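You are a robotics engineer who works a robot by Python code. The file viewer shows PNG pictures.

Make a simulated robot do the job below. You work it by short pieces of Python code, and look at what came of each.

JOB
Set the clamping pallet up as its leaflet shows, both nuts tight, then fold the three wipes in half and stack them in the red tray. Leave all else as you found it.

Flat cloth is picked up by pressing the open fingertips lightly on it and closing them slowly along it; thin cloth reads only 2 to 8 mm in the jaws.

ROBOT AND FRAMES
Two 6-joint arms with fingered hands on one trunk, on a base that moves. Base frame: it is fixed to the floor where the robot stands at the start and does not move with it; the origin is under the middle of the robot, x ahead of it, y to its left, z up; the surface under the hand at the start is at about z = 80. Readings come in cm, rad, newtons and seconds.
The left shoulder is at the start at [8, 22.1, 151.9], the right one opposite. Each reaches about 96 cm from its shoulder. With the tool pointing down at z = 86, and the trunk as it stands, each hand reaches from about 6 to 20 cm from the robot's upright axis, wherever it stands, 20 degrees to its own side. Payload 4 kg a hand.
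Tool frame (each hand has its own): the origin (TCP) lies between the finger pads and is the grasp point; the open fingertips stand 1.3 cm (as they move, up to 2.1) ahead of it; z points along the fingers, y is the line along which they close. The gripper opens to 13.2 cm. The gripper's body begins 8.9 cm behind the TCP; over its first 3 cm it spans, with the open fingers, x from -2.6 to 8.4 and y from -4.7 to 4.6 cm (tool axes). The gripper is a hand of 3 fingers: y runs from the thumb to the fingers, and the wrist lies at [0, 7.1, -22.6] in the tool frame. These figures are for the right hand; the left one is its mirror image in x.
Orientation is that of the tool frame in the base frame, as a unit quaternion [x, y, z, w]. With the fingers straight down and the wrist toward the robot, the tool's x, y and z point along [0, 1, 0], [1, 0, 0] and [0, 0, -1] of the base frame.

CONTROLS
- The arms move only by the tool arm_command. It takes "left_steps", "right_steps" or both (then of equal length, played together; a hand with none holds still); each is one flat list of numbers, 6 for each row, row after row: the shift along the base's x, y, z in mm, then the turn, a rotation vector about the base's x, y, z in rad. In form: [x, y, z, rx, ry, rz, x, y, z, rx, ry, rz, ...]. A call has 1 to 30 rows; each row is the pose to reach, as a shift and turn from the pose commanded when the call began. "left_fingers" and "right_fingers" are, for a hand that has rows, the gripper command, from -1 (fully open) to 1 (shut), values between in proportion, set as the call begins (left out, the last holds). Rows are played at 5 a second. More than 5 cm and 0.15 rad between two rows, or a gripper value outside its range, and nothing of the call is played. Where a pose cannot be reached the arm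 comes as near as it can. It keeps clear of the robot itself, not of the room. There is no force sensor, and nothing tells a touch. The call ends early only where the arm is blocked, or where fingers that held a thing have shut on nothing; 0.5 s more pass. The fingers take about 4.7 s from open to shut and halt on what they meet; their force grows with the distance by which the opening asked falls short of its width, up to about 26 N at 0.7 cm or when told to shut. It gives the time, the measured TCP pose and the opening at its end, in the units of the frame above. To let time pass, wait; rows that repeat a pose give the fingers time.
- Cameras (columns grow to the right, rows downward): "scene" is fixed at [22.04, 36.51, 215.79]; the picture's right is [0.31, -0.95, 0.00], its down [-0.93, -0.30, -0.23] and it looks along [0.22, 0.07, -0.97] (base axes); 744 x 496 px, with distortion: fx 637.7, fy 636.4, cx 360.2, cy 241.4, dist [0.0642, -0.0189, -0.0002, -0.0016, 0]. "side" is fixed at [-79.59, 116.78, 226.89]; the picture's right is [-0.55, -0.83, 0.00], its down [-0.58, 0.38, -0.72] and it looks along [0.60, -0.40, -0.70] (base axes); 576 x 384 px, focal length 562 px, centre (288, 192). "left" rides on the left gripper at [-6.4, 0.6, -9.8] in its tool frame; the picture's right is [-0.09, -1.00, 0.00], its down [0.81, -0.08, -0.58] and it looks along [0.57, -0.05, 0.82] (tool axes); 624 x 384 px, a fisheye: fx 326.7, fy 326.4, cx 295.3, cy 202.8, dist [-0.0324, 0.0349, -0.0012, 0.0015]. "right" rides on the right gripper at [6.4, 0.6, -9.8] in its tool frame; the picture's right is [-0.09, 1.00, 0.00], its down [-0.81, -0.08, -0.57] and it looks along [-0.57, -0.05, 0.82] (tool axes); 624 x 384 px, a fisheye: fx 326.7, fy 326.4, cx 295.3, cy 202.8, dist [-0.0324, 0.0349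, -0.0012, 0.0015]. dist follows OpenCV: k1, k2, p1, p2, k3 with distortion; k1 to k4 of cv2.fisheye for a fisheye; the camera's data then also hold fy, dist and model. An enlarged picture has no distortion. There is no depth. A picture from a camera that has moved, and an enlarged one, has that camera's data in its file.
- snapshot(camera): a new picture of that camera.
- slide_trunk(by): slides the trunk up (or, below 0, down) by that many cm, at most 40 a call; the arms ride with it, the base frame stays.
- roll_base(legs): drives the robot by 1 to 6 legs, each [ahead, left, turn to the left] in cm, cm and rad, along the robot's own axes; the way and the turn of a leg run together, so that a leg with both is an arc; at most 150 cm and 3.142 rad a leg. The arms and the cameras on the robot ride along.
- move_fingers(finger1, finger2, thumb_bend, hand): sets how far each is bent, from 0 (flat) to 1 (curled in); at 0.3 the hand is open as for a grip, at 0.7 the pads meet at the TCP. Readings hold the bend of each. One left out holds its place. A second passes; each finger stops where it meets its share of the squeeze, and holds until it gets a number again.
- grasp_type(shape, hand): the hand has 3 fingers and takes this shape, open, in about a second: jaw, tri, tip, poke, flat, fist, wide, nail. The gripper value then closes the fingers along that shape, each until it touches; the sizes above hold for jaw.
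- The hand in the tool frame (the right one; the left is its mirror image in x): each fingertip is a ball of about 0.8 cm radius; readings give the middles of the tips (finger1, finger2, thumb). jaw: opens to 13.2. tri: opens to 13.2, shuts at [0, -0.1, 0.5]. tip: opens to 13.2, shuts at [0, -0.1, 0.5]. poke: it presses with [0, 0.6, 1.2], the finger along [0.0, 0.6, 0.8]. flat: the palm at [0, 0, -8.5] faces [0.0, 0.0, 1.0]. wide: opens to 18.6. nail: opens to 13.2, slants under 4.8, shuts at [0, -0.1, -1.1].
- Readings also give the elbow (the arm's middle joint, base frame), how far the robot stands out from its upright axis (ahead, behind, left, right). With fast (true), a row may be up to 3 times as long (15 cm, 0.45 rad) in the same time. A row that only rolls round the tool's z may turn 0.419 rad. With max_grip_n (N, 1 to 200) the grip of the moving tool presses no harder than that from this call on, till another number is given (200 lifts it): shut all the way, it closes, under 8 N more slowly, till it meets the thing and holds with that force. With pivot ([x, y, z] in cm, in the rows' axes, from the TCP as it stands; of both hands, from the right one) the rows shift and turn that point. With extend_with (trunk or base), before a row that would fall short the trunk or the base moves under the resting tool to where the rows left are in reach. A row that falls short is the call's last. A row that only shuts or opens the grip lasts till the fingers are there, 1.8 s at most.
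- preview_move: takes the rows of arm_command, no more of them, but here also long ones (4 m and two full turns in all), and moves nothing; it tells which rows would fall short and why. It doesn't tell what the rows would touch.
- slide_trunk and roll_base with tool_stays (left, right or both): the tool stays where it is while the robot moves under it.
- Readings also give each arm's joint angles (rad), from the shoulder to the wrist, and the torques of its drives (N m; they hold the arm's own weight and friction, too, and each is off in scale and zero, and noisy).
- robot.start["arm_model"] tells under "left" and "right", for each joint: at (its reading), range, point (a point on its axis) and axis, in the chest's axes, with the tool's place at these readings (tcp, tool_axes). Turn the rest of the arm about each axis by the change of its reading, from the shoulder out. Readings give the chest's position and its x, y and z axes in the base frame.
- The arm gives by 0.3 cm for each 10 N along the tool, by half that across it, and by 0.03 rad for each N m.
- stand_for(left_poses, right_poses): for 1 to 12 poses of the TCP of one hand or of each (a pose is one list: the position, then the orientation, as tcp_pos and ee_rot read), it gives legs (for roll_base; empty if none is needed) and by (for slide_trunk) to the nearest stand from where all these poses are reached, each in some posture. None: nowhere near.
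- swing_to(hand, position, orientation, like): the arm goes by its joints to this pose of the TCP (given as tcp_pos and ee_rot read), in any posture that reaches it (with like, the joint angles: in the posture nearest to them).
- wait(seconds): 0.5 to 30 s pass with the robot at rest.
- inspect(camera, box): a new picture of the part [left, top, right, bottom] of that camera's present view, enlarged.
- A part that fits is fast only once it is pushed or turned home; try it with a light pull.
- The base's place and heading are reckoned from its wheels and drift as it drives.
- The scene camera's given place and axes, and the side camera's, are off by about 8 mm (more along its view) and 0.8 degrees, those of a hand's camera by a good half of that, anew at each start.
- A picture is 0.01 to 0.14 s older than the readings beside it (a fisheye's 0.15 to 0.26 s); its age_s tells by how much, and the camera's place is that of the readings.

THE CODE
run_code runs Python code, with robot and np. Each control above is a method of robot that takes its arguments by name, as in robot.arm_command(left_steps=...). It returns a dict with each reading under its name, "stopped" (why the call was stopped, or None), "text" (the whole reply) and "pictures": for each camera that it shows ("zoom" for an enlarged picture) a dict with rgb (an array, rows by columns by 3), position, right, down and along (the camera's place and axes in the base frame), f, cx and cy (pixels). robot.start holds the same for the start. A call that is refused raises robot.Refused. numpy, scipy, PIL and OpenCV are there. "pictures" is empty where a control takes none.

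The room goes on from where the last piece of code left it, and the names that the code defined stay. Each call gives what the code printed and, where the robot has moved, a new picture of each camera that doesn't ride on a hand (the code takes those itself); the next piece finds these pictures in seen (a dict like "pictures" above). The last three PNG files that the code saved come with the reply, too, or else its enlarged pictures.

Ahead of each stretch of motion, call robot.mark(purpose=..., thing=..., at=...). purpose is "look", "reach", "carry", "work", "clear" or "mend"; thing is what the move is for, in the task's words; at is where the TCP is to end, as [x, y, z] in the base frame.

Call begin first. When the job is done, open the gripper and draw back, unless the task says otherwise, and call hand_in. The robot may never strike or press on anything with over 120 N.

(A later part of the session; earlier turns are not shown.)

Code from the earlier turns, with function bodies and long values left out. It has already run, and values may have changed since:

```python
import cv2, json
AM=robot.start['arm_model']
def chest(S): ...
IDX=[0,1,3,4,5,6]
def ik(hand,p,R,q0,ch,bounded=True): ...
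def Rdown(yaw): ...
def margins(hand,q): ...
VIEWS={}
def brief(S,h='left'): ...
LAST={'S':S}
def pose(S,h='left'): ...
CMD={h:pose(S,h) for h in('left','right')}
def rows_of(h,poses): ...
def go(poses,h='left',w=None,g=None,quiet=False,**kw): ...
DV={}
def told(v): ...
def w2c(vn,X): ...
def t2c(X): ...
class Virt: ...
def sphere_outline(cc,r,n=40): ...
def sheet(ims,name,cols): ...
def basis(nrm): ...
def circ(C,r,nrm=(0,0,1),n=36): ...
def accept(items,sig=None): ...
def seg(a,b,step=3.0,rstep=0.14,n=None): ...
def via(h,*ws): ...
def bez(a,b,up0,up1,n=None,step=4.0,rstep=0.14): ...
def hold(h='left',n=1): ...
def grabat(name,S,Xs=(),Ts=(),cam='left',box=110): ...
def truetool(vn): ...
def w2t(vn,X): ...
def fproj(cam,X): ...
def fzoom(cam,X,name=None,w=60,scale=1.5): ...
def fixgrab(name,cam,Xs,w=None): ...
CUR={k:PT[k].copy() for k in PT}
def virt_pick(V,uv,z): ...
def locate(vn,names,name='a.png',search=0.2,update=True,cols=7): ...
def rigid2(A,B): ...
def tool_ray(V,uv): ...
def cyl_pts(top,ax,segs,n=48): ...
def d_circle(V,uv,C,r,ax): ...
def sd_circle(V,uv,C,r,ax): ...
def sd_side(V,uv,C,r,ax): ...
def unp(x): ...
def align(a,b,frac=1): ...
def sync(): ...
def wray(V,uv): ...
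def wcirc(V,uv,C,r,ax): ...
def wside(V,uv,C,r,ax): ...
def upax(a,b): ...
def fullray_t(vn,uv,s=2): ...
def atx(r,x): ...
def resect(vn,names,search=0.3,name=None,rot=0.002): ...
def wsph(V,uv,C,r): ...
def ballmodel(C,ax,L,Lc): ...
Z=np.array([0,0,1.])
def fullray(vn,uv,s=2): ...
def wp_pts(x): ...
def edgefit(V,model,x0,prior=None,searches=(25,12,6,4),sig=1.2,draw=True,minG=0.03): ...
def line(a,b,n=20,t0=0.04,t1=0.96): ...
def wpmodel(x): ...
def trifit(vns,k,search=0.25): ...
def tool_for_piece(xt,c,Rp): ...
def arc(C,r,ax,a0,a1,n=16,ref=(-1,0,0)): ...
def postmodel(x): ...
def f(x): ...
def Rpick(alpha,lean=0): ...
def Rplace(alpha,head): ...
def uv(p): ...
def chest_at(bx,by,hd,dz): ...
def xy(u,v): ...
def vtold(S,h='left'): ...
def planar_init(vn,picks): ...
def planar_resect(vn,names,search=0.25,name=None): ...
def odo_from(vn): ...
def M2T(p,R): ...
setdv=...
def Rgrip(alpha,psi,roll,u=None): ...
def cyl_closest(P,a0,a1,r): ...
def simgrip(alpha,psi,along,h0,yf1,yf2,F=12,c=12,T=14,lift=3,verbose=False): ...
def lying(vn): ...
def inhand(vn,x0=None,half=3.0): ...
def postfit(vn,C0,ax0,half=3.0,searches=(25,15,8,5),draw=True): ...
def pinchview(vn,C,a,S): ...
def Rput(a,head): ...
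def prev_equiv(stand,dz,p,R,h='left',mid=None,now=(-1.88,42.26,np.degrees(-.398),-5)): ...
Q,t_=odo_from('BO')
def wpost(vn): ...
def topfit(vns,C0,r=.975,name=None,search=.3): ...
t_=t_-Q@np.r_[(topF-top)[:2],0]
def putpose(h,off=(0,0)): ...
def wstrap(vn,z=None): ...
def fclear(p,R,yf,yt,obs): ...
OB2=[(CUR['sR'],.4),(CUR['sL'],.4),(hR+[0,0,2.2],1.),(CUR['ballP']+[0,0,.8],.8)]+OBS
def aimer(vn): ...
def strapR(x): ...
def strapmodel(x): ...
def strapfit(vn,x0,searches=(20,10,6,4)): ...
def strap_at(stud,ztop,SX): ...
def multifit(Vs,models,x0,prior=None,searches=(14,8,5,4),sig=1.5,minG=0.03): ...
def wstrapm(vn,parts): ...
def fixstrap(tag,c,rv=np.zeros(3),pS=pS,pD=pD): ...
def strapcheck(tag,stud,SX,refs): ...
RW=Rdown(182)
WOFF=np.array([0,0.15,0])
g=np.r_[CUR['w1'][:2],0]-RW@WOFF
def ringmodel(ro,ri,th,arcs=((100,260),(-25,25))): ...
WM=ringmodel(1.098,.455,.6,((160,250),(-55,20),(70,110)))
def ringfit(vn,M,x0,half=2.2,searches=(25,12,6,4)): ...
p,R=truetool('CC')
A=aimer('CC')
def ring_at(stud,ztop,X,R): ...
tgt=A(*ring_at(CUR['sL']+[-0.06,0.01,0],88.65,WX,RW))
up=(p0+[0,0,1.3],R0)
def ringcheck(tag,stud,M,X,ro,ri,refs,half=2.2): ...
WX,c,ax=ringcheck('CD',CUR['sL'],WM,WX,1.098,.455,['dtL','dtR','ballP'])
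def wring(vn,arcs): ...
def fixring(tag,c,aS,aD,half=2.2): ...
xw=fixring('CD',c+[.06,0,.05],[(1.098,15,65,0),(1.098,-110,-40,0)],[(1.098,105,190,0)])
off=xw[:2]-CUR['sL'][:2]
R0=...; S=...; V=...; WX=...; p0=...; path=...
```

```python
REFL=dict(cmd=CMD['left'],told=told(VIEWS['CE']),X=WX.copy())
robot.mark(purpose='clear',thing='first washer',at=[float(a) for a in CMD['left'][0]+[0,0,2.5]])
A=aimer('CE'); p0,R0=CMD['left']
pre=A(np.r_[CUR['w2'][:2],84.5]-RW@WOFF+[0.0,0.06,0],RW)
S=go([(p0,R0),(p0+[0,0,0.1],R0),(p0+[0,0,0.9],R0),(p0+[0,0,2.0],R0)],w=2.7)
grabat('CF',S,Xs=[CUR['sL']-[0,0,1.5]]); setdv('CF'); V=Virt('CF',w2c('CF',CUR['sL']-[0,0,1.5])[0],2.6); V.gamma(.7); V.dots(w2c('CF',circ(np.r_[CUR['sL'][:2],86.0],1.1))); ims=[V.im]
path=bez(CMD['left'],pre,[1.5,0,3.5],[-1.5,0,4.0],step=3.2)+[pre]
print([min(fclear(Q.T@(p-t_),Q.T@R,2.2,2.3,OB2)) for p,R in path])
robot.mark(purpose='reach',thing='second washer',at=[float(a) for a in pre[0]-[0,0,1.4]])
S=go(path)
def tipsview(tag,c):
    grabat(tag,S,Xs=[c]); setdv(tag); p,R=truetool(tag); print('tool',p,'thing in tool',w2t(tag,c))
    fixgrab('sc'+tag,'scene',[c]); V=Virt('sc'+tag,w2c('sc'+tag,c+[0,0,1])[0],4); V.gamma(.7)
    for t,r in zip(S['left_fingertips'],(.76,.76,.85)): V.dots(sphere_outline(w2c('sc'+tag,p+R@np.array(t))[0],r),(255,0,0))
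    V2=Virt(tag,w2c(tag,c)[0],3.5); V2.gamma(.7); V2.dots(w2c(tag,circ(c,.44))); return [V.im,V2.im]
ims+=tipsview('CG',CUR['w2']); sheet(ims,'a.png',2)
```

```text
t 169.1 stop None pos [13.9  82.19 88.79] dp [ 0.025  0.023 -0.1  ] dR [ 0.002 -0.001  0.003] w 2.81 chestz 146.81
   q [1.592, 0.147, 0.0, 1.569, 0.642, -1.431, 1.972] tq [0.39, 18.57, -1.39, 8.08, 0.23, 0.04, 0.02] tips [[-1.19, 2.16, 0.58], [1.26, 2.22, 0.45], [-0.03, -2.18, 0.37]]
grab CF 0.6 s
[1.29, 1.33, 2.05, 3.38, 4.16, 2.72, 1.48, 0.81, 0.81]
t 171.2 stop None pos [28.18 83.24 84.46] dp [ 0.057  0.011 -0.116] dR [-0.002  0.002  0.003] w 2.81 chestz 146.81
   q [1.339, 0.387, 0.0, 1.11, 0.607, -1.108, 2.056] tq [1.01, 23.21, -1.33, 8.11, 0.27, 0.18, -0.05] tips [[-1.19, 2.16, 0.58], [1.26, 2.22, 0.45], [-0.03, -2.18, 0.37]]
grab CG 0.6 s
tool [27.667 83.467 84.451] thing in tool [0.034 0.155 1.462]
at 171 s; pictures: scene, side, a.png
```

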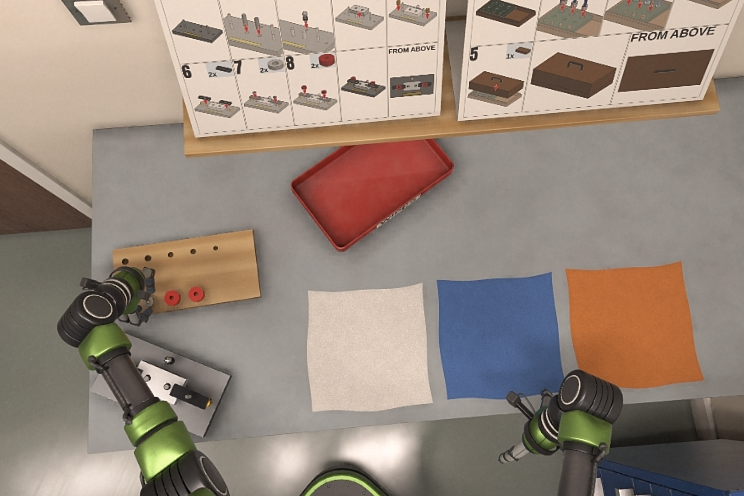

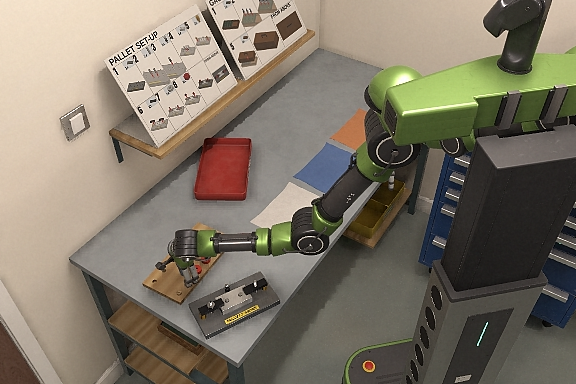

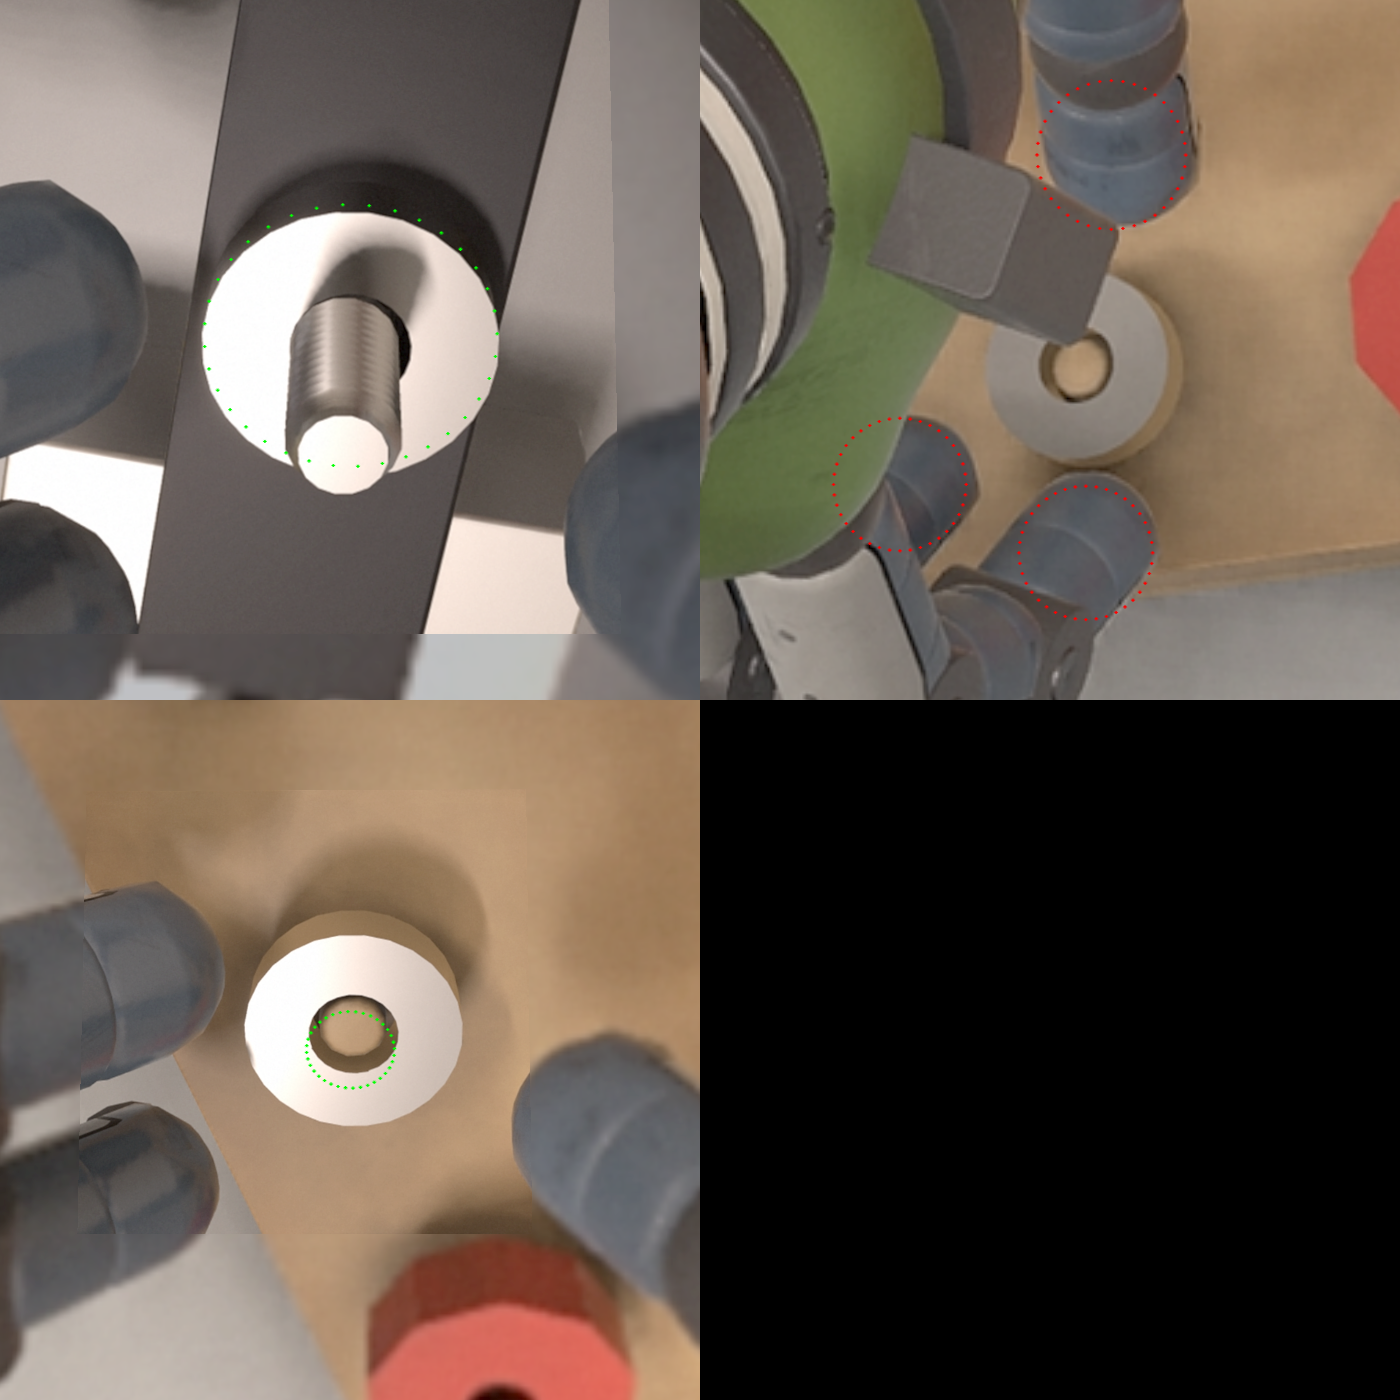

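```python
DV['CG'][:3]+=[0.02,-0.09,0.03]; A=aimer('CG')
g=np.r_[CUR['w2'][:2],0]-RW@WOFF
S=go([A(g+[0,0,z],RW) for z in (83.85,83.35,83.12,83.07)])
S=go(hold(n=1),g=1.0,max_grip_n=7)
grabat('CH',S,Ts=[(0,0.1,.2)]); setdv('CH')
WX,V=ringfit('CH',WM,np.array([0,.15,.1,0,0.])); sheet([V.im],'b.png',1)
assert np.abs(WX[:3]-[0,.15,.1]).max()<.2
A=aimer('CH'); p0,R0=CMD['left']
tgt=A(*ring_at(CUR['sR']+[-0.02,0.02,0],88.65,WX,RW))
up=(p0+[0,0,1.3],R0)
path=[(p0+[0,0,.5],R0),up]+bez(up,tgt,[-.5,-.5,6.0],[1.2,1.0,3.4],step=3.8)+[tgt]
print([(round(float(p[2]),1),min(fclear(Q.T@(p-t_),Q.T@R,1.45,1.55,OB2))) for p,R in path])
robot.mark(purpose='carry',thing='second washer',at=[float(a) for a in tgt[0]-[0,0,2]])
S=go(path)
WX,c,ax=ringcheck('CI',CUR['sR'],WM,WX,1.098,.455,['dtR','pR'])
```

```text
t 172.4 stop None pos [28.13 83.36 83.09] dp [ 0.036  0.076 -0.075] dR [ 0.001 -0.003  0.004] w 2.81 chestz 146.81
   q [1.342, 0.396, 0.0, 1.054, 0.63, -1.066, 2.016] tq [0.23, 22.87, -1.35, 7.82, 0.18, 0.18, 0.04] tips [[-1.19, 2.16, 0.58], [1.26, 2.22, 0.45], [-0.03, -2.18, 0.37]]
t 173.9 stop None pos [28.16 83.28 83.08] dp [ 0.066 -0.004 -0.085] dR [ 0.001 -0.003  0.004] w 1.49 chestz 146.81
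   q [1.342, 0.394, 0.0, 1.056, 0.63, -1.066, 2.016] tq [1.0, 23.69, -1.31, 7.64, 0.25, 0.15, -0.02] tips [[-1.23, 1.42, 0.65], [1.25, 1.36, 0.54], [-0.02, -1.44, 0.29]]
grab CH 0.8 s
edges 62 / 62 median px 0.47
in hand [0.059 0.196 0.051] tilt deg [-1.084 -2.462]
[(83.7, -0.24), (84.5, 0.31), (85.7, 1.4), (87.0, 2.73), (88.3, 3.96), (89.4, 4.58), (90.2, 3.73), (90.5, 4.06), (90.4, 2.48), (90.0, 1.08), (89.4, 0.62), (88.8, 0.57), (88.8, 0.57)]
t 176.9 stop None pos [12.95 67.58 88.7 ] dp [ 0.058  0.053 -0.094] dR [ 0.005 -0.002  0.004] w 1.32 chestz 146.82
   q [1.442, -0.215, 0.0, 1.953, 0.595, -1.361, 2.107] tq [1.27, 7.72, -1.35, 7.89, 0.25, 0.1, -0.01] tips [[-1.23, 1.42, 0.65], [1.25, 1.36, 0.54], [-0.05, -1.69, 0.41]]
grab CI 0.6 s
edges 62 / 62 median px 0.47
in hand [0.059 0.049 0.109] tilt deg [-0.984  1.261]
hand: centre [12.53  67.596 88.574] off [0.121 0.075] axis [-0.024  0.02  -1.   ]
at 177 s; pictures: scene, side, b.png, a.png
```

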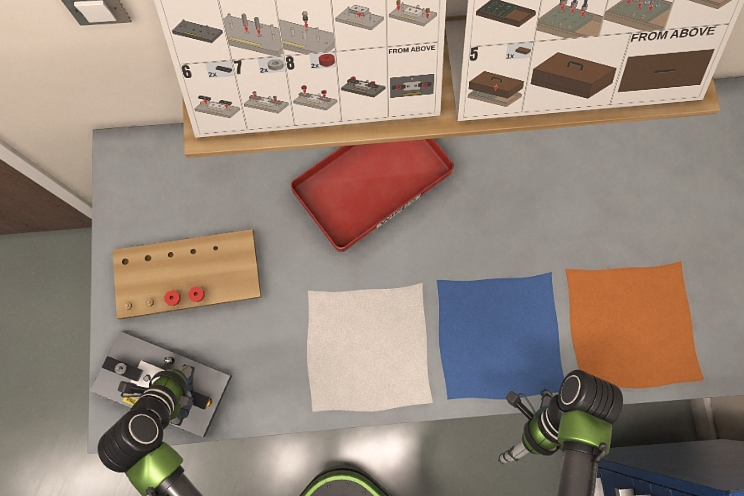

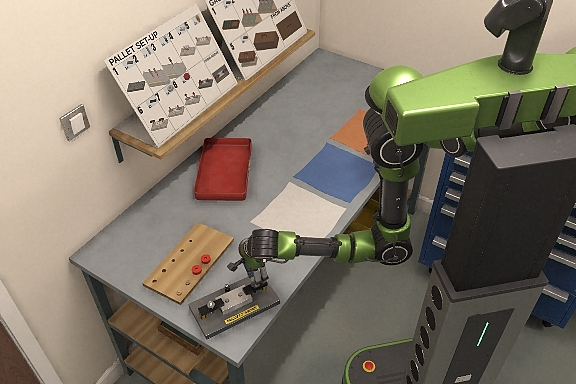

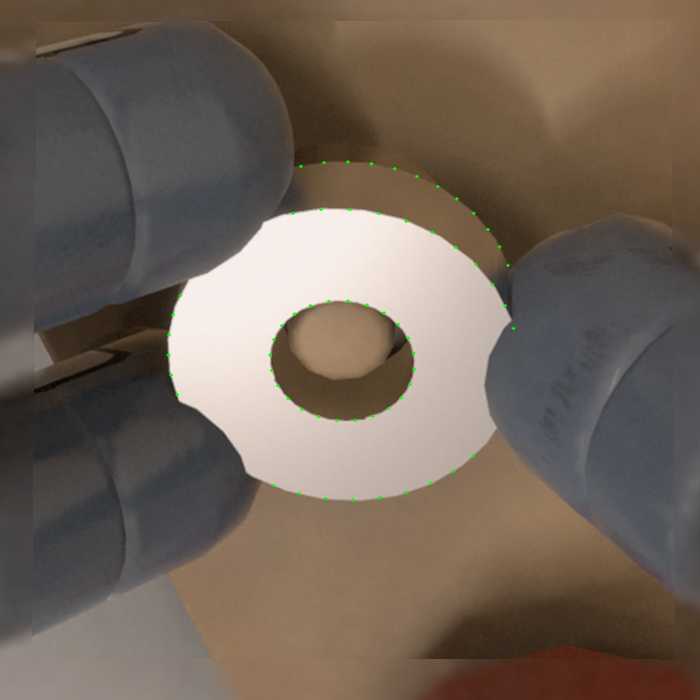

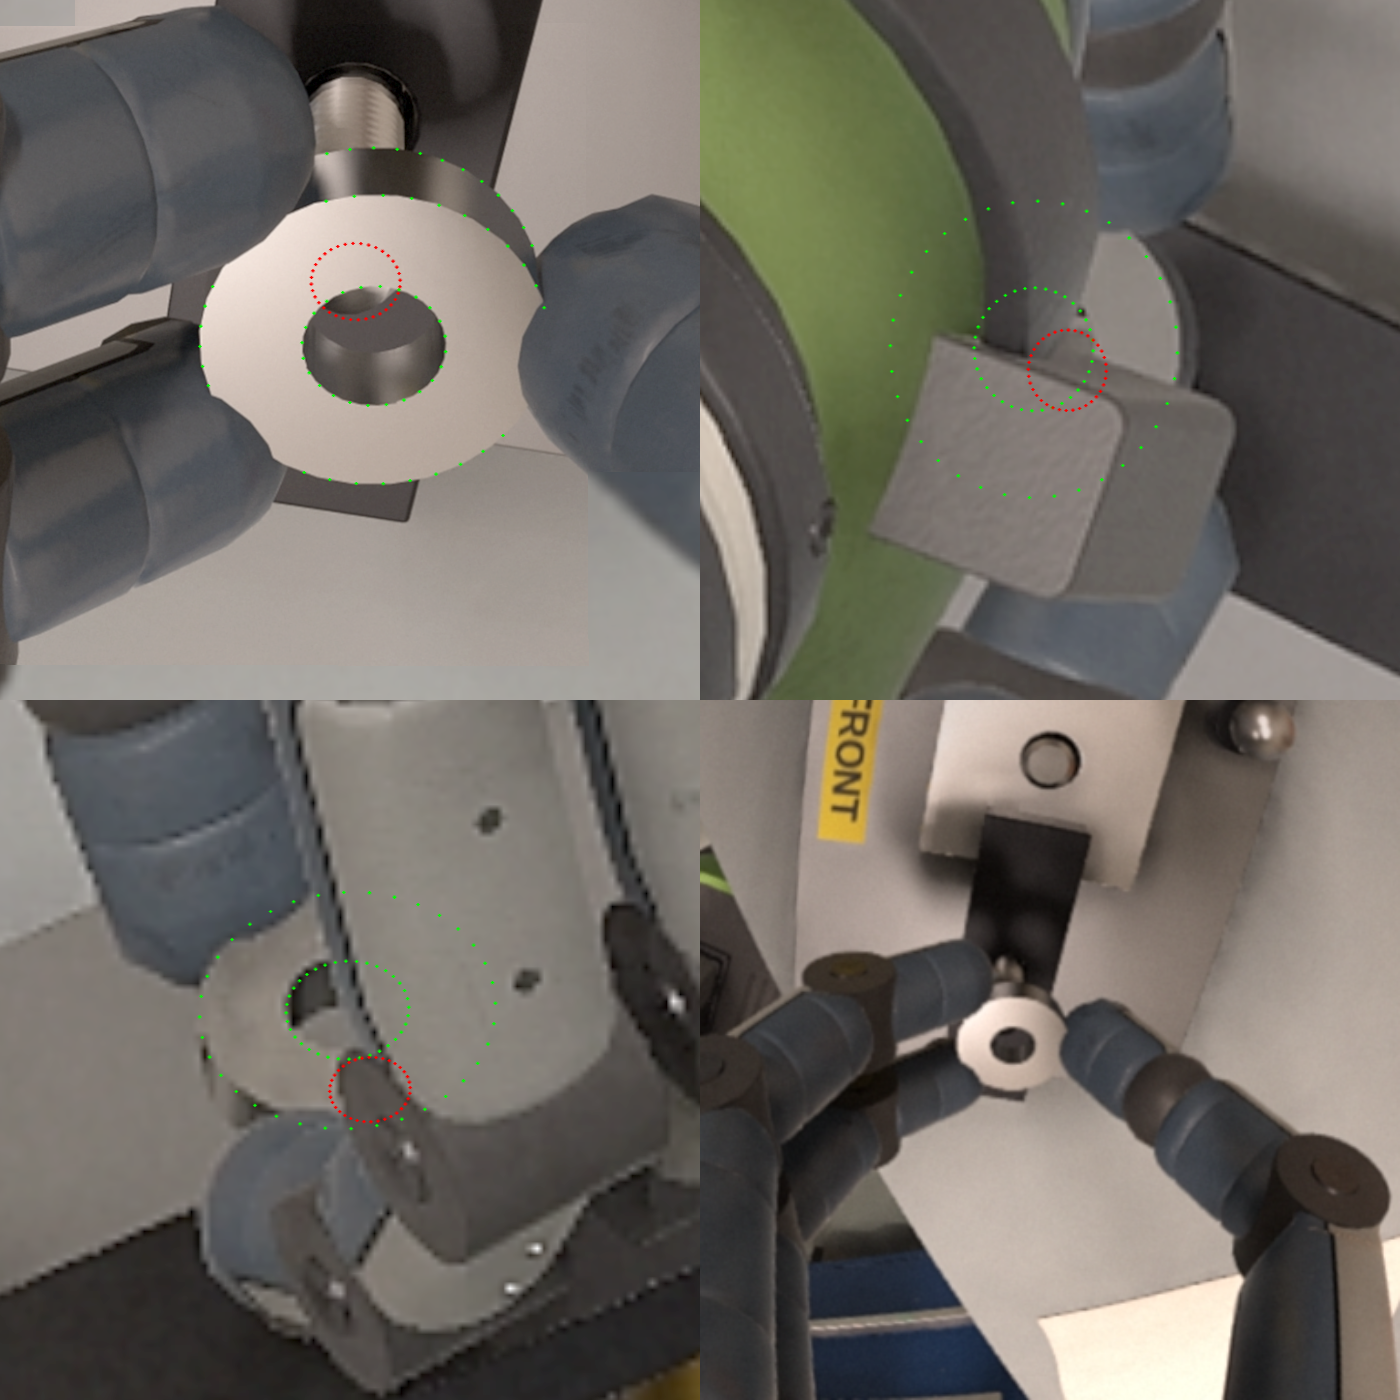

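```python
xw=fixring('CI',c+[.02,0,.03],[(1.098,-100,-50,0)],[(1.098,70,150,0),(.455,30,140,0)]); off=xw[:2]-CUR['sR'][:2]; print(xw,off)
assert np.linalg.norm(off-[.14,.07])<0.08
p0,R0=CMD['left']; dz=86.66-xw[2]; R1=align(ax,-Z,0.6)@R0
path=[(p0+[-off[0],-off[1]-0.02,z],R1) for z in (-0.05,-0.3,-0.6,-1.1,-1.6,dz)]
S=go(path); grabat('CJ',S,Ts=[(0,.1,.2)]); setdv('CJ'); WX,V=ringfit('CJ',WM,WX); sheet([V.im],'b.png',1)
```

```text
median px 1.27
[12.544 67.565 88.611] [0.135 0.044]
t 178.6 stop None pos [12.79 67.48 86.82] dp [ 0.033  0.017 -0.023] dR [0.001 0.001 0.004] w 1.35 chestz 146.82
   q [1.457, -0.216, 0.0, 1.897, 0.625, -1.328, 2.065] tq [1.05, 8.17, -1.37, 7.29, 0.16, 0.2, -0.05] tips [[-1.23, 1.42, 0.65], [1.27, 1.37, 0.48], [-0.05, -1.69, 0.41]]
grab CJ 0.6 s
edges 59 / 62 median px 0.42
in hand [0.049 0.066 0.085] tilt deg [-0.683  0.692]
at 179 s; pictures: scene, side, a.png, b.png
```

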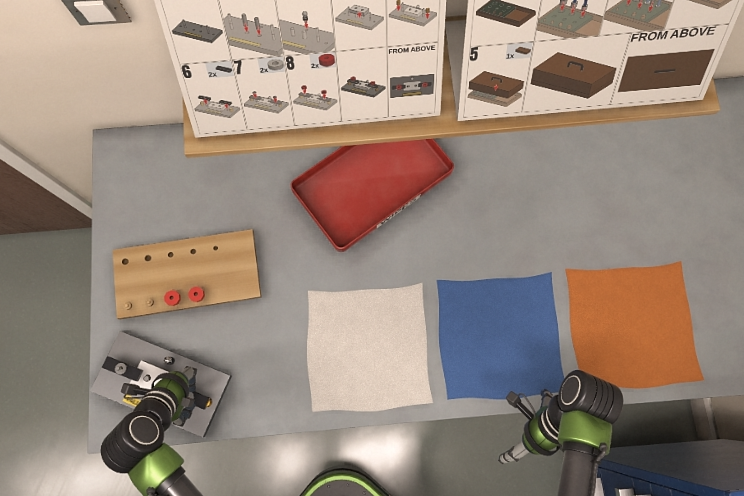

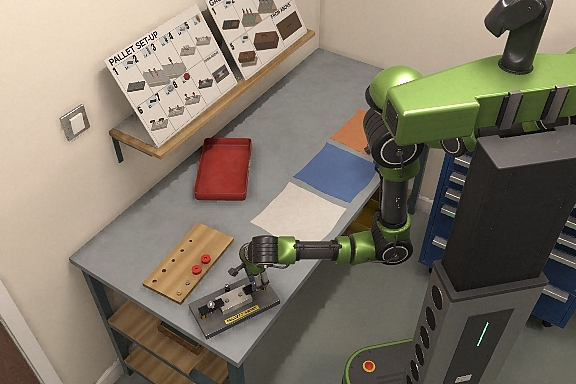

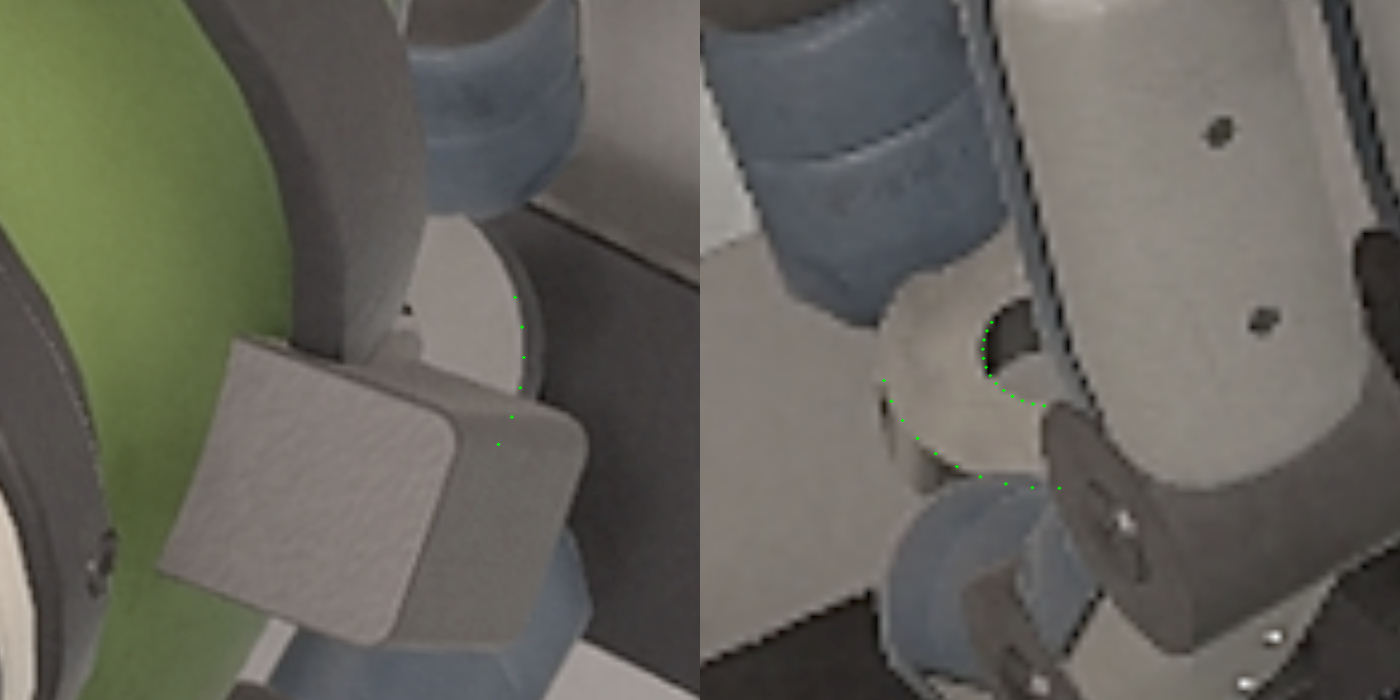

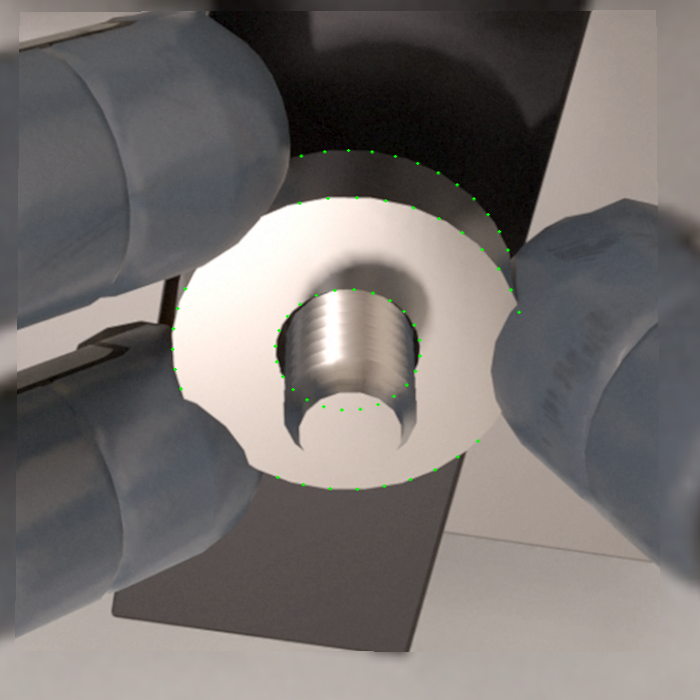

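```python
REFR=dict(cmd=CMD['left'],told=told(VIEWS['CJ']),X=WX.copy())
chS=chest(S); qS=np.array(S['left_joint angles']); rg=np.array(AM['left']['range'])[IDX]
def yawscan(p,dz,y0=180,show=False,chS=chS):
    c=(chS[0]+[0,0,dz],chS[1]); out=[]
    for sg in (1,-1):
        q=qS.copy(); y=y0; mm=9; why=None
        while abs(y-y0)<400:
            q,e=ik('left',*M2T(p,Rdown(y)),q,c,False); m=margins('left',q)
            if show and y%20==0: print(y,q[IDX],'%.2f'%e)
            if e>0.05 or m.min()<0.03: why=('reach' if e>0.05 else 'q%d'%m.argmin()); break
            y+=5*sg
        out.append((y-5*sg,why))
    return out
for dz in (0,4,7,9,10.5,11.9):
    print('trunk +',dz)
    for k in('sL','sR'): print('  ',k,[yawscan(np.r_[CUR[k][:2],z],dz) for z in (89.3,87.4)])
    for k in('n1','n2'): print('  ',k,yawscan(np.r_[CUR[k][:2],83.15],dz,195))
```

```text
trunk + 0
   sL [[(230, 'q5'), (130, 'q4')], [(230, 'q5'), (125, 'q4')]]
   sR [[(220, 'q5'), (130, 'q4')], [(220, 'q5'), (125, 'q4')]]
   n1 [(215, 'q5'), (100, 'reach')]
   n2 [(210, 'q5'), (75, 'reach')]
trunk + 4
   sL [[(230, 'q5'), (115, 'q4')], [(230, 'q5'), (105, 'q4')]]
   sR [[(220, 'q5'), (120, 'q4')], [(220, 'q5'), (115, 'q4')]]
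   n1 [(215, 'q5'), (125, 'reach')]
   n2 [(210, 'q5'), (110, 'reach')]
trunk + 7
   sL [[(230, 'q5'), (100, 'q4')], [(230, 'q5'), (-110, 'q5')]]
   sR [[(220, 'q5'), (110, 'q4')], [(220, 'q5'), (105, 'q4')]]
   n1 [(215, 'q5'), (145, 'reach')]
   n2 [(210, 'q5'), (130, 'reach')]
trunk + 9
   sL [[(230, 'q5'), (-110, 'q5')], [(235, 'q5'), (-110, 'q5')]]
   sR [[(220, 'q5'), (105, 'q4')], [(220, 'q5'), (95, 'q4')]]
   n1 [(215, 'q5'), (165, 'reach')]
   n2 [(210, 'q5'), (145, 'reach')]
trunk + 10.5
   sL [[(235, 'q5'), (-110, 'q5')], [(235, 'q5'), (-110, 'q5')]]
   sR [[(220, 'q5'), (100, 'q4')], [(225, 'q5'), (90, 'q4')]]
   n1 [(220, 'q5'), (175, 'reach')]
   n2 [(210, 'q5'), (160, 'reach')]
trunk + 11.9
   sL [[(235, 'q5'), (-110, 'q5')], [(235, 'q5'), (95, 'reach')]]
   sR [[(225, 'q5'), (90, 'q4')], [(225, 'q5'), (75, 'q4')]]
   n1 [(220, 'q5'), (195, 'reach')]
   n2 [(215, 'q5'), (175, 'reach')]
at 179 s; pictures: none, as the robot has not moved
```

```python
p0,R0=CMD['left']; BI0=p0-told(VIEWS['CJ'])[0]
robot.mark(purpose='clear',thing='second washer',at=[float(a) for a in p0+[0,0,9.5]])
S=go([(p0,R0),(p0+[0,0,0.1],R0),(p0+[0,0,0.3],R0)],w=2.9)
S=robot.slide_trunk(by=9.5); LAST['S']=S; brief(S); brief(S,'right')
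grabat('CK',S,Xs=[CUR['sR']-[0,0,1.5]]); setdv('CK'); CMD['left']=told(VIEWS['CK']); CMD['right']=pose(S,'right')
V=Virt('CK',w2c('CK',CUR['sR']-[0,0,1.5])[0],2.6); V.gamma(.7); V.dots(w2c('CK',circ(np.r_[CUR['sR'][:2],86.0],1.1))); ims=[V.im]
# the nuts' corners
fixgrab('scN','scene',[CUR['n1'],CUR['n2']]); NA={}
def wdeca(vn):
    def m(x):
        P=[np.r_[x[0]+x[3]*np.cos(x[2]+k*np.pi/5),x[1]+x[3]*np.sin(x[2]+k*np.pi/5),83.49] for k in range(11)]
        return [w2c(vn,line(P[k],P[k+1],5,.15,.85)) for k in range(10)]
    return m
for k in ('n1','n2'):
    V=Virt('scN',w2c('scN',CUR[k])[0],2.4); best=None
    for a0 in (0,9,18,27):
        x=edgefit(V,wdeca('scN'),np.r_[CUR[k][:2],np.radians(a0),1.62],searches=(12,6,4),draw=False,prior=lambda y:list((y[:2]-CUR[k][:2])/.01))
        print(k,x,np.degrees(x[2])%36)
    V.dots(np.vstack(wdeca('scN')(x))); ims.append(V.im); NA[k]=np.degrees(x[2])%36
sheet(ims,'a.png',2)
```

```text
t 180.6 stop None pos [12.78 67.52 87.09] dp [ 0.023  0.057 -0.053] dR [0.004 0.001 0.004] w 2.94 chestz 146.82
   q [1.459, -0.216, 0.0, 1.906, 0.623, -1.335, 2.068] tq [1.45, 7.2, -1.37, 8.14, 0.29, 0.08, 0.01] tips [[-1.21, 2.23, 0.5], [1.17, 2.32, 0.5], [-0.02, -2.49, 0.42]]
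t 182.4 stopped None left [12.84, 67.47, 96.52] [0.716, -0.698, 0.009, 0.0] w 2.94 q [1.457, -0.216, 0.0, 1.904, 0.623, -1.333, 2.07] tq [1.38, 7.34, -1.32, 8.33, 0.28, 0.15, -0.06] tips [[-1.21, 2.23, 0.5], [1.17, 2.32, 0.5], [-0.02, -2.49, 0.42]] chest [-24.97, 24.04, 156.31]
t 182.4 stopped None right [27.08, 2.76, 96.98] [0.832, 0.554, -0.002, -0.001] w 13.2 q [-0.387, 0.705, 0.0, 0.665, 0.272, -2.018, 0.424] tq [0.17, 19.58, 0.0, 6.25, 0.21, -0.56, -0.08] tips [[1.2, 7.37, 0.5], [-1.27, 7.41, 0.46], [0.04, -7.49, 0.37]] chest [-24.97, 24.04, 156.31]
grab CK 0.6 s
edges 50 / 50 median px 0.26
n1 [29.753 78.973 -0.158  1.606] 26.962011689160526
edges 50 / 50 median px 1.27
n1 [29.75  78.969  0.09   1.623] 5.169102304599788
edges 50 / 50 median px 0.27
n1 [29.753 78.972  0.466  1.606] 26.69588886112792
edges 50 / 50 median px 0.12
n1 [29.753 78.971  0.469  1.601] 26.88790509132895
edges 50 / 50 median px 0.34
n2 [32.008 74.52  -0.149  1.606] 27.43464535347882
edges 49 / 50 median px 1.47
n2 [32.008 74.515  0.205  1.621] 11.740969640325511
edges 50 / 50 median px 0.42
n2 [32.007 74.519  0.469  1.607] 26.888957395585013
edges 50 / 50 median px 0.34
n2 [32.006 74.519  0.475  1.601] 27.24091023812828
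at 182 s; pictures: scene, side, a.png
```

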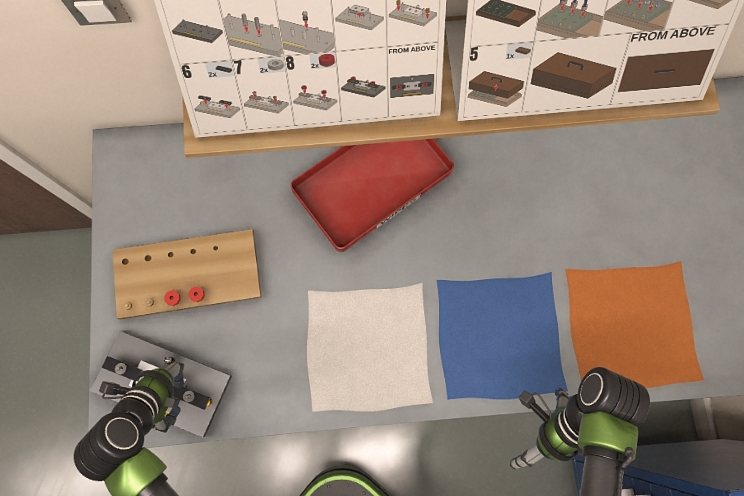

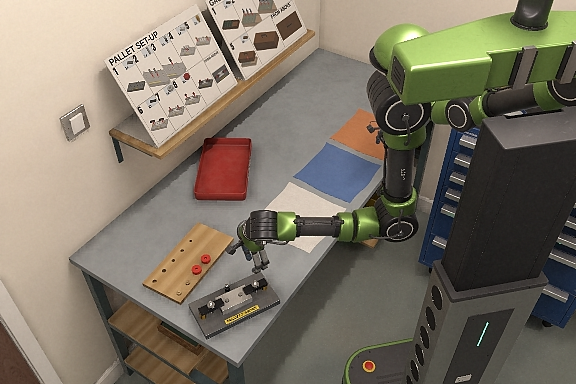

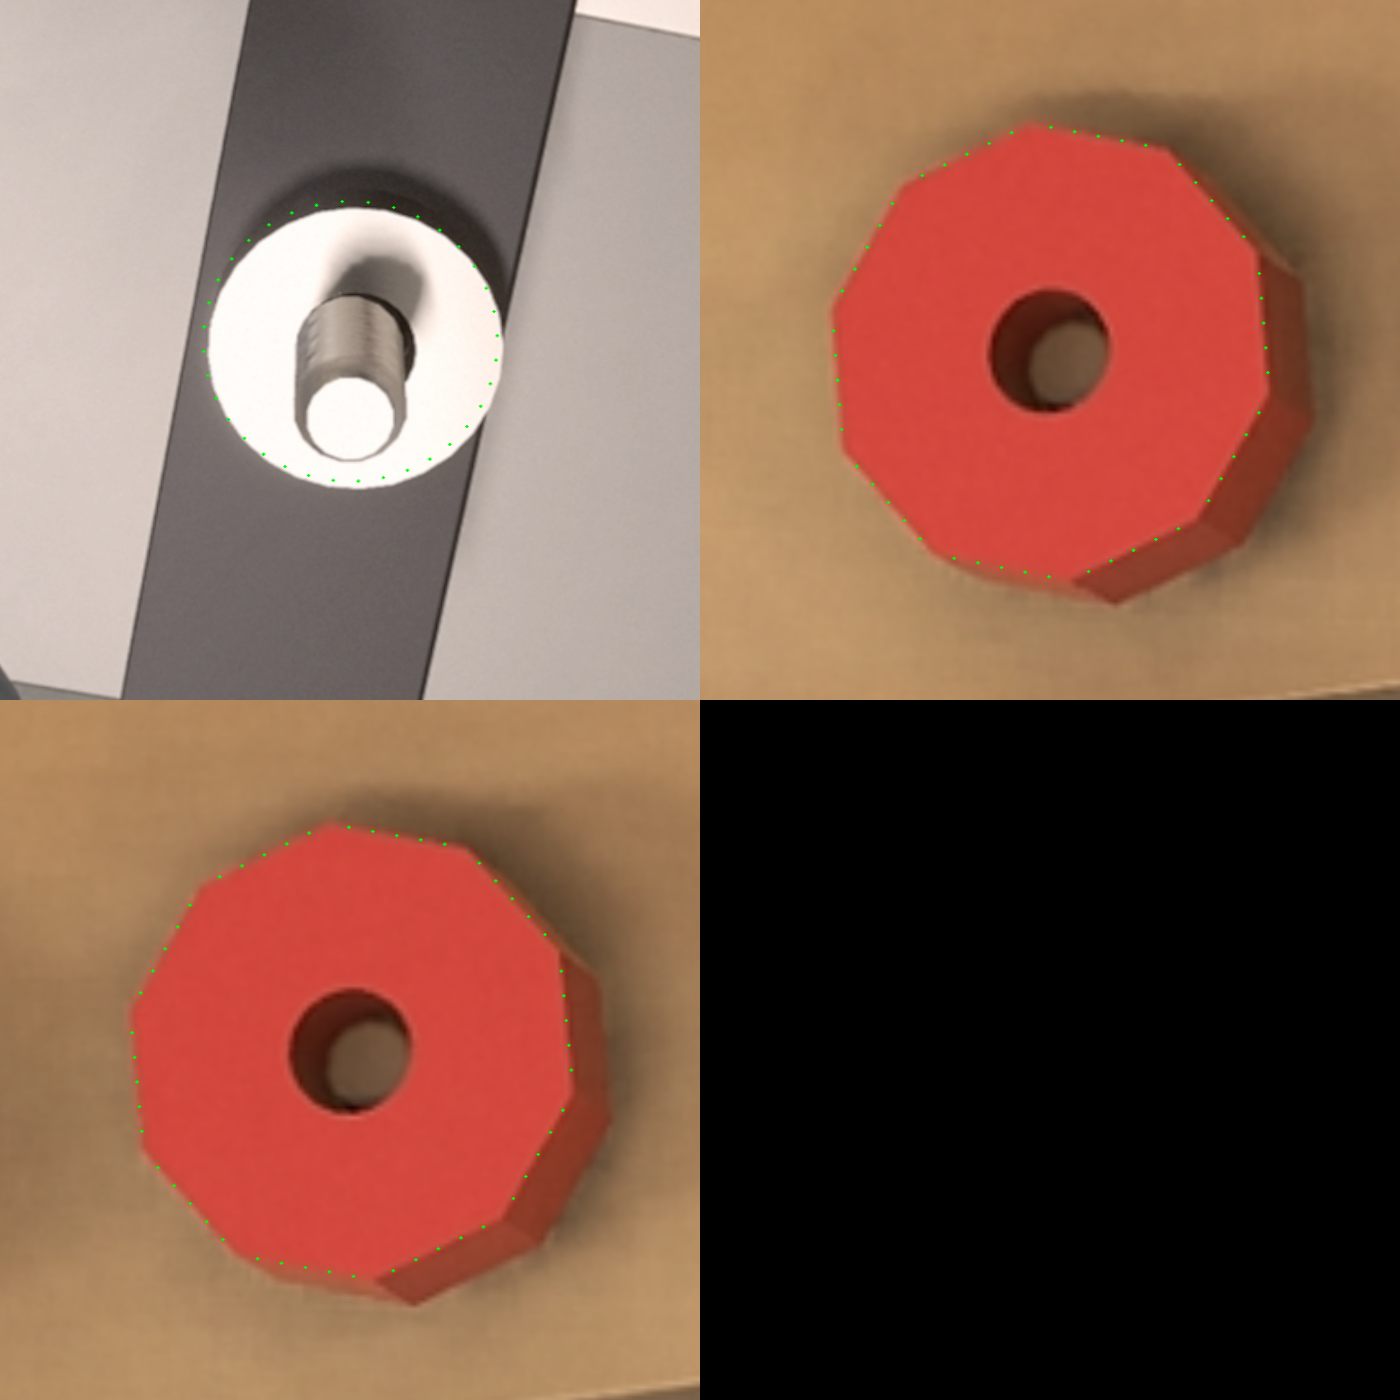

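```python
CUR['n1'][:2]=[29.753,78.971]; CUR['n2'][:2]=[32.007,74.519]
RN=Rdown(189); NOFF=np.array([0,0.12,0]); A=aimer('CK')
pre=A(np.r_[CUR['n1'][:2],85.1]-RN@NOFF+[0,0.08,0],RN)
path=bez(CMD['left'],pre,[4,3,0],[-0.8,-0.5,4.5],step=3.6)+[pre]
print(robot.preview_move(left_steps=rows_of('left',path+[(pre[0]-[0,0,2.0],pre[1])]))['text'])
robot.mark(purpose='reach',thing='first red nut',at=[float(a) for a in pre[0]-[0,0,1.9]])
S=go(path,w=3.9)
ims=tipsview('CL',CUR['n1']); sheet(ims,'a.png',2)
planar_resect('CL',['n1','n2'],search=.4); print(truetool('CL')[0],told(VIEWS['CL'])[0]-CMD['left'][0])
```

```text
every row is in reach
left fingertips at the last pose, as now bent (base frame): [[28.0, 79.7, 82.6], [28.2, 77.3, 82.6], [32.7, 79.2, 82.7]]
t 184.8 stop None pos [30.32 78.86 85.06] dp [ 0.056  0.117 -0.04 ] dR [ 0.    -0.003 -0.005] w 3.86 chestz 156.31
   q [1.241, 0.396, 0.0, 0.822, 0.654, -0.756, 2.059] tq [0.49, 22.65, -1.3, 7.41, 0.2, 0.16, -0.05] tips [[-1.19, 2.7, 0.57], [1.23, 2.73, 0.45], [-0.02, -2.83, 0.44]]
grab CL 0.6 s
tool [29.845 79.103 85.055] thing in tool [0.118 0.113 1.562]
CL dv [-0.378  0.128  0.112] [-0.902 -0.443 11.556] res [0.024 0.029] [0.425, 0.368]
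[29.86  78.905 85.167] [-0.026  0.034 -0.045]
at 185 s; pictures: scene, side, a.png
```

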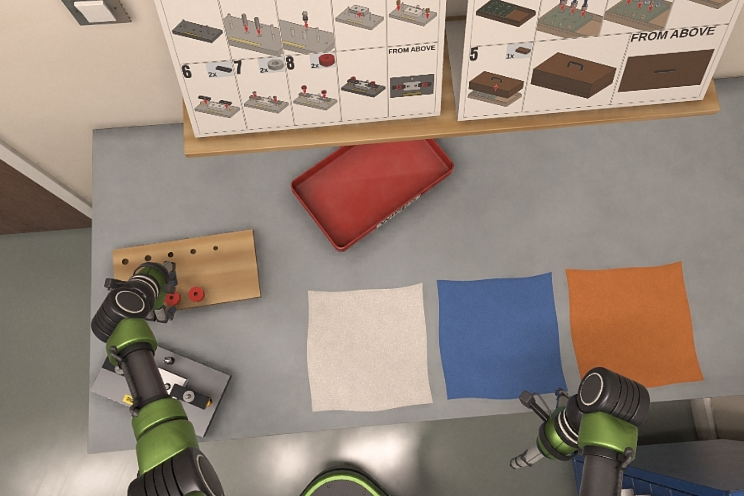

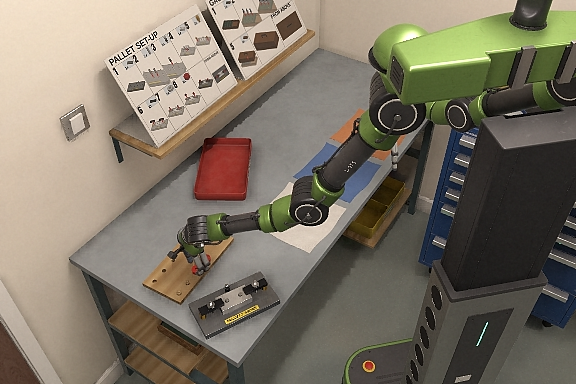

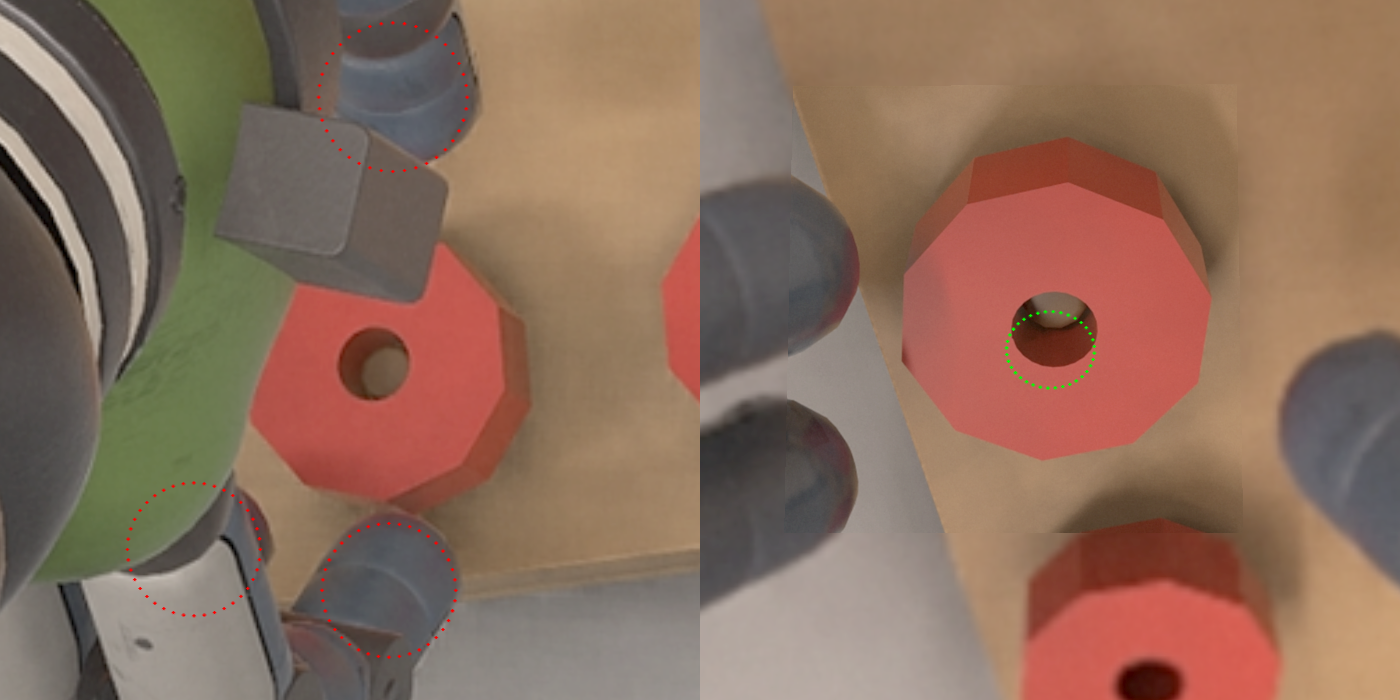

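```python
setdv('CL'); DV['CL'][:3]+=[0.04,-0.11,0.03]; A=aimer('CL')
g=np.r_[CUR['n1'][:2],0]-RN@NOFF
S=go([A(g+[0,0,z],RN) for z in (84.3,83.6,83.25,83.15)])
S=go(hold(n=1),g=1.0,max_grip_n=10)
def nutmodel(x):
    C=x[:3]; ax=upax(x[3],x[4]); e0=np.array([1.,0,0])-ax*ax[0]; e0/=np.linalg.norm(e0); e1=np.cross(ax,e0)
    P=lambda k,d=0:C+d*ax+1.602*(np.cos(x[5]+k*np.pi/5)*e0+np.sin(x[5]+k*np.pi/5)*e1)
    out=[circ(C,.427,ax,n=20)]
    for k in range(10):
        mid=np.degrees(x[5]+(k+.5)*np.pi/5)%360
        out.append(line(P(k),P(k+1),6,.12,.88))
    return [t2c(a) for a in out]
def nutfit(vn,x0,searches=(25,12,6,4),half=2.6):
    V=Virt(vn,t2c(x0[:3])[0],half); V.gamma(0.7); x=edgefit(V,nutmodel,x0,prior=lambda y:[y[3]/.06,y[4]/.06],searches=searches); print('nut in hand',x[:3],'tilt deg',np.degrees(x[3:5]),'turn',np.degrees(x[5]).round(1)); return x,V
grabat('CM',S,Xs=[CUR['n2']],Ts=[(0,0.1,-.2),(-1,0,0),(1,0,0)]); setdv('CM')
NX,V=nutfit('CM',np.array([0,.12,-.33,0,0.,0])); sheet([V.im],'a.png',1)
p,R=truetool('CM'); print(p,p+R@NX[:3])
```

```text
t 185.8 stop None pos [30.32 78.88 83.22] dp [0.07  0.141 0.055] dR [ 0.004 -0.003  0.002] w 3.86 chestz 156.31
   q [1.239, 0.442, 0.0, 0.686, 0.716, -0.679, 1.984] tq [1.5, 23.62, -1.35, 6.52, 0.21, 0.17, -0.03] tips [[-1.19, 2.7, 0.57], [1.23, 2.73, 0.45], [-0.02, -2.83, 0.44]]
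t 187.4 stop None pos [30.33 78.89 83.15] dp [ 0.08   0.151 -0.015] dR [ 0.002 -0.002  0.002] w 2.38 chestz 156.31
   q [1.239, 0.445, 0.0, 0.677, 0.717, -0.675, 1.979] tq [1.08, 23.42, -1.38, 6.28, 0.19, 0.14, -0.05] tips [[-1.13, 2.09, 0.53], [1.19, 2.13, 0.47], [-0.01, -1.92, 0.4]]
grab CM 0.7 s
edges 80 / 80 median px 0.03
nut in hand [ 0.045  0.267 -0.34 ] tilt deg [-0.237 -1.38 ] turn 1.6
[29.854 79.136 83.129] [29.598 79.047 83.469]
at 187 s; pictures: scene, side, a.png
```

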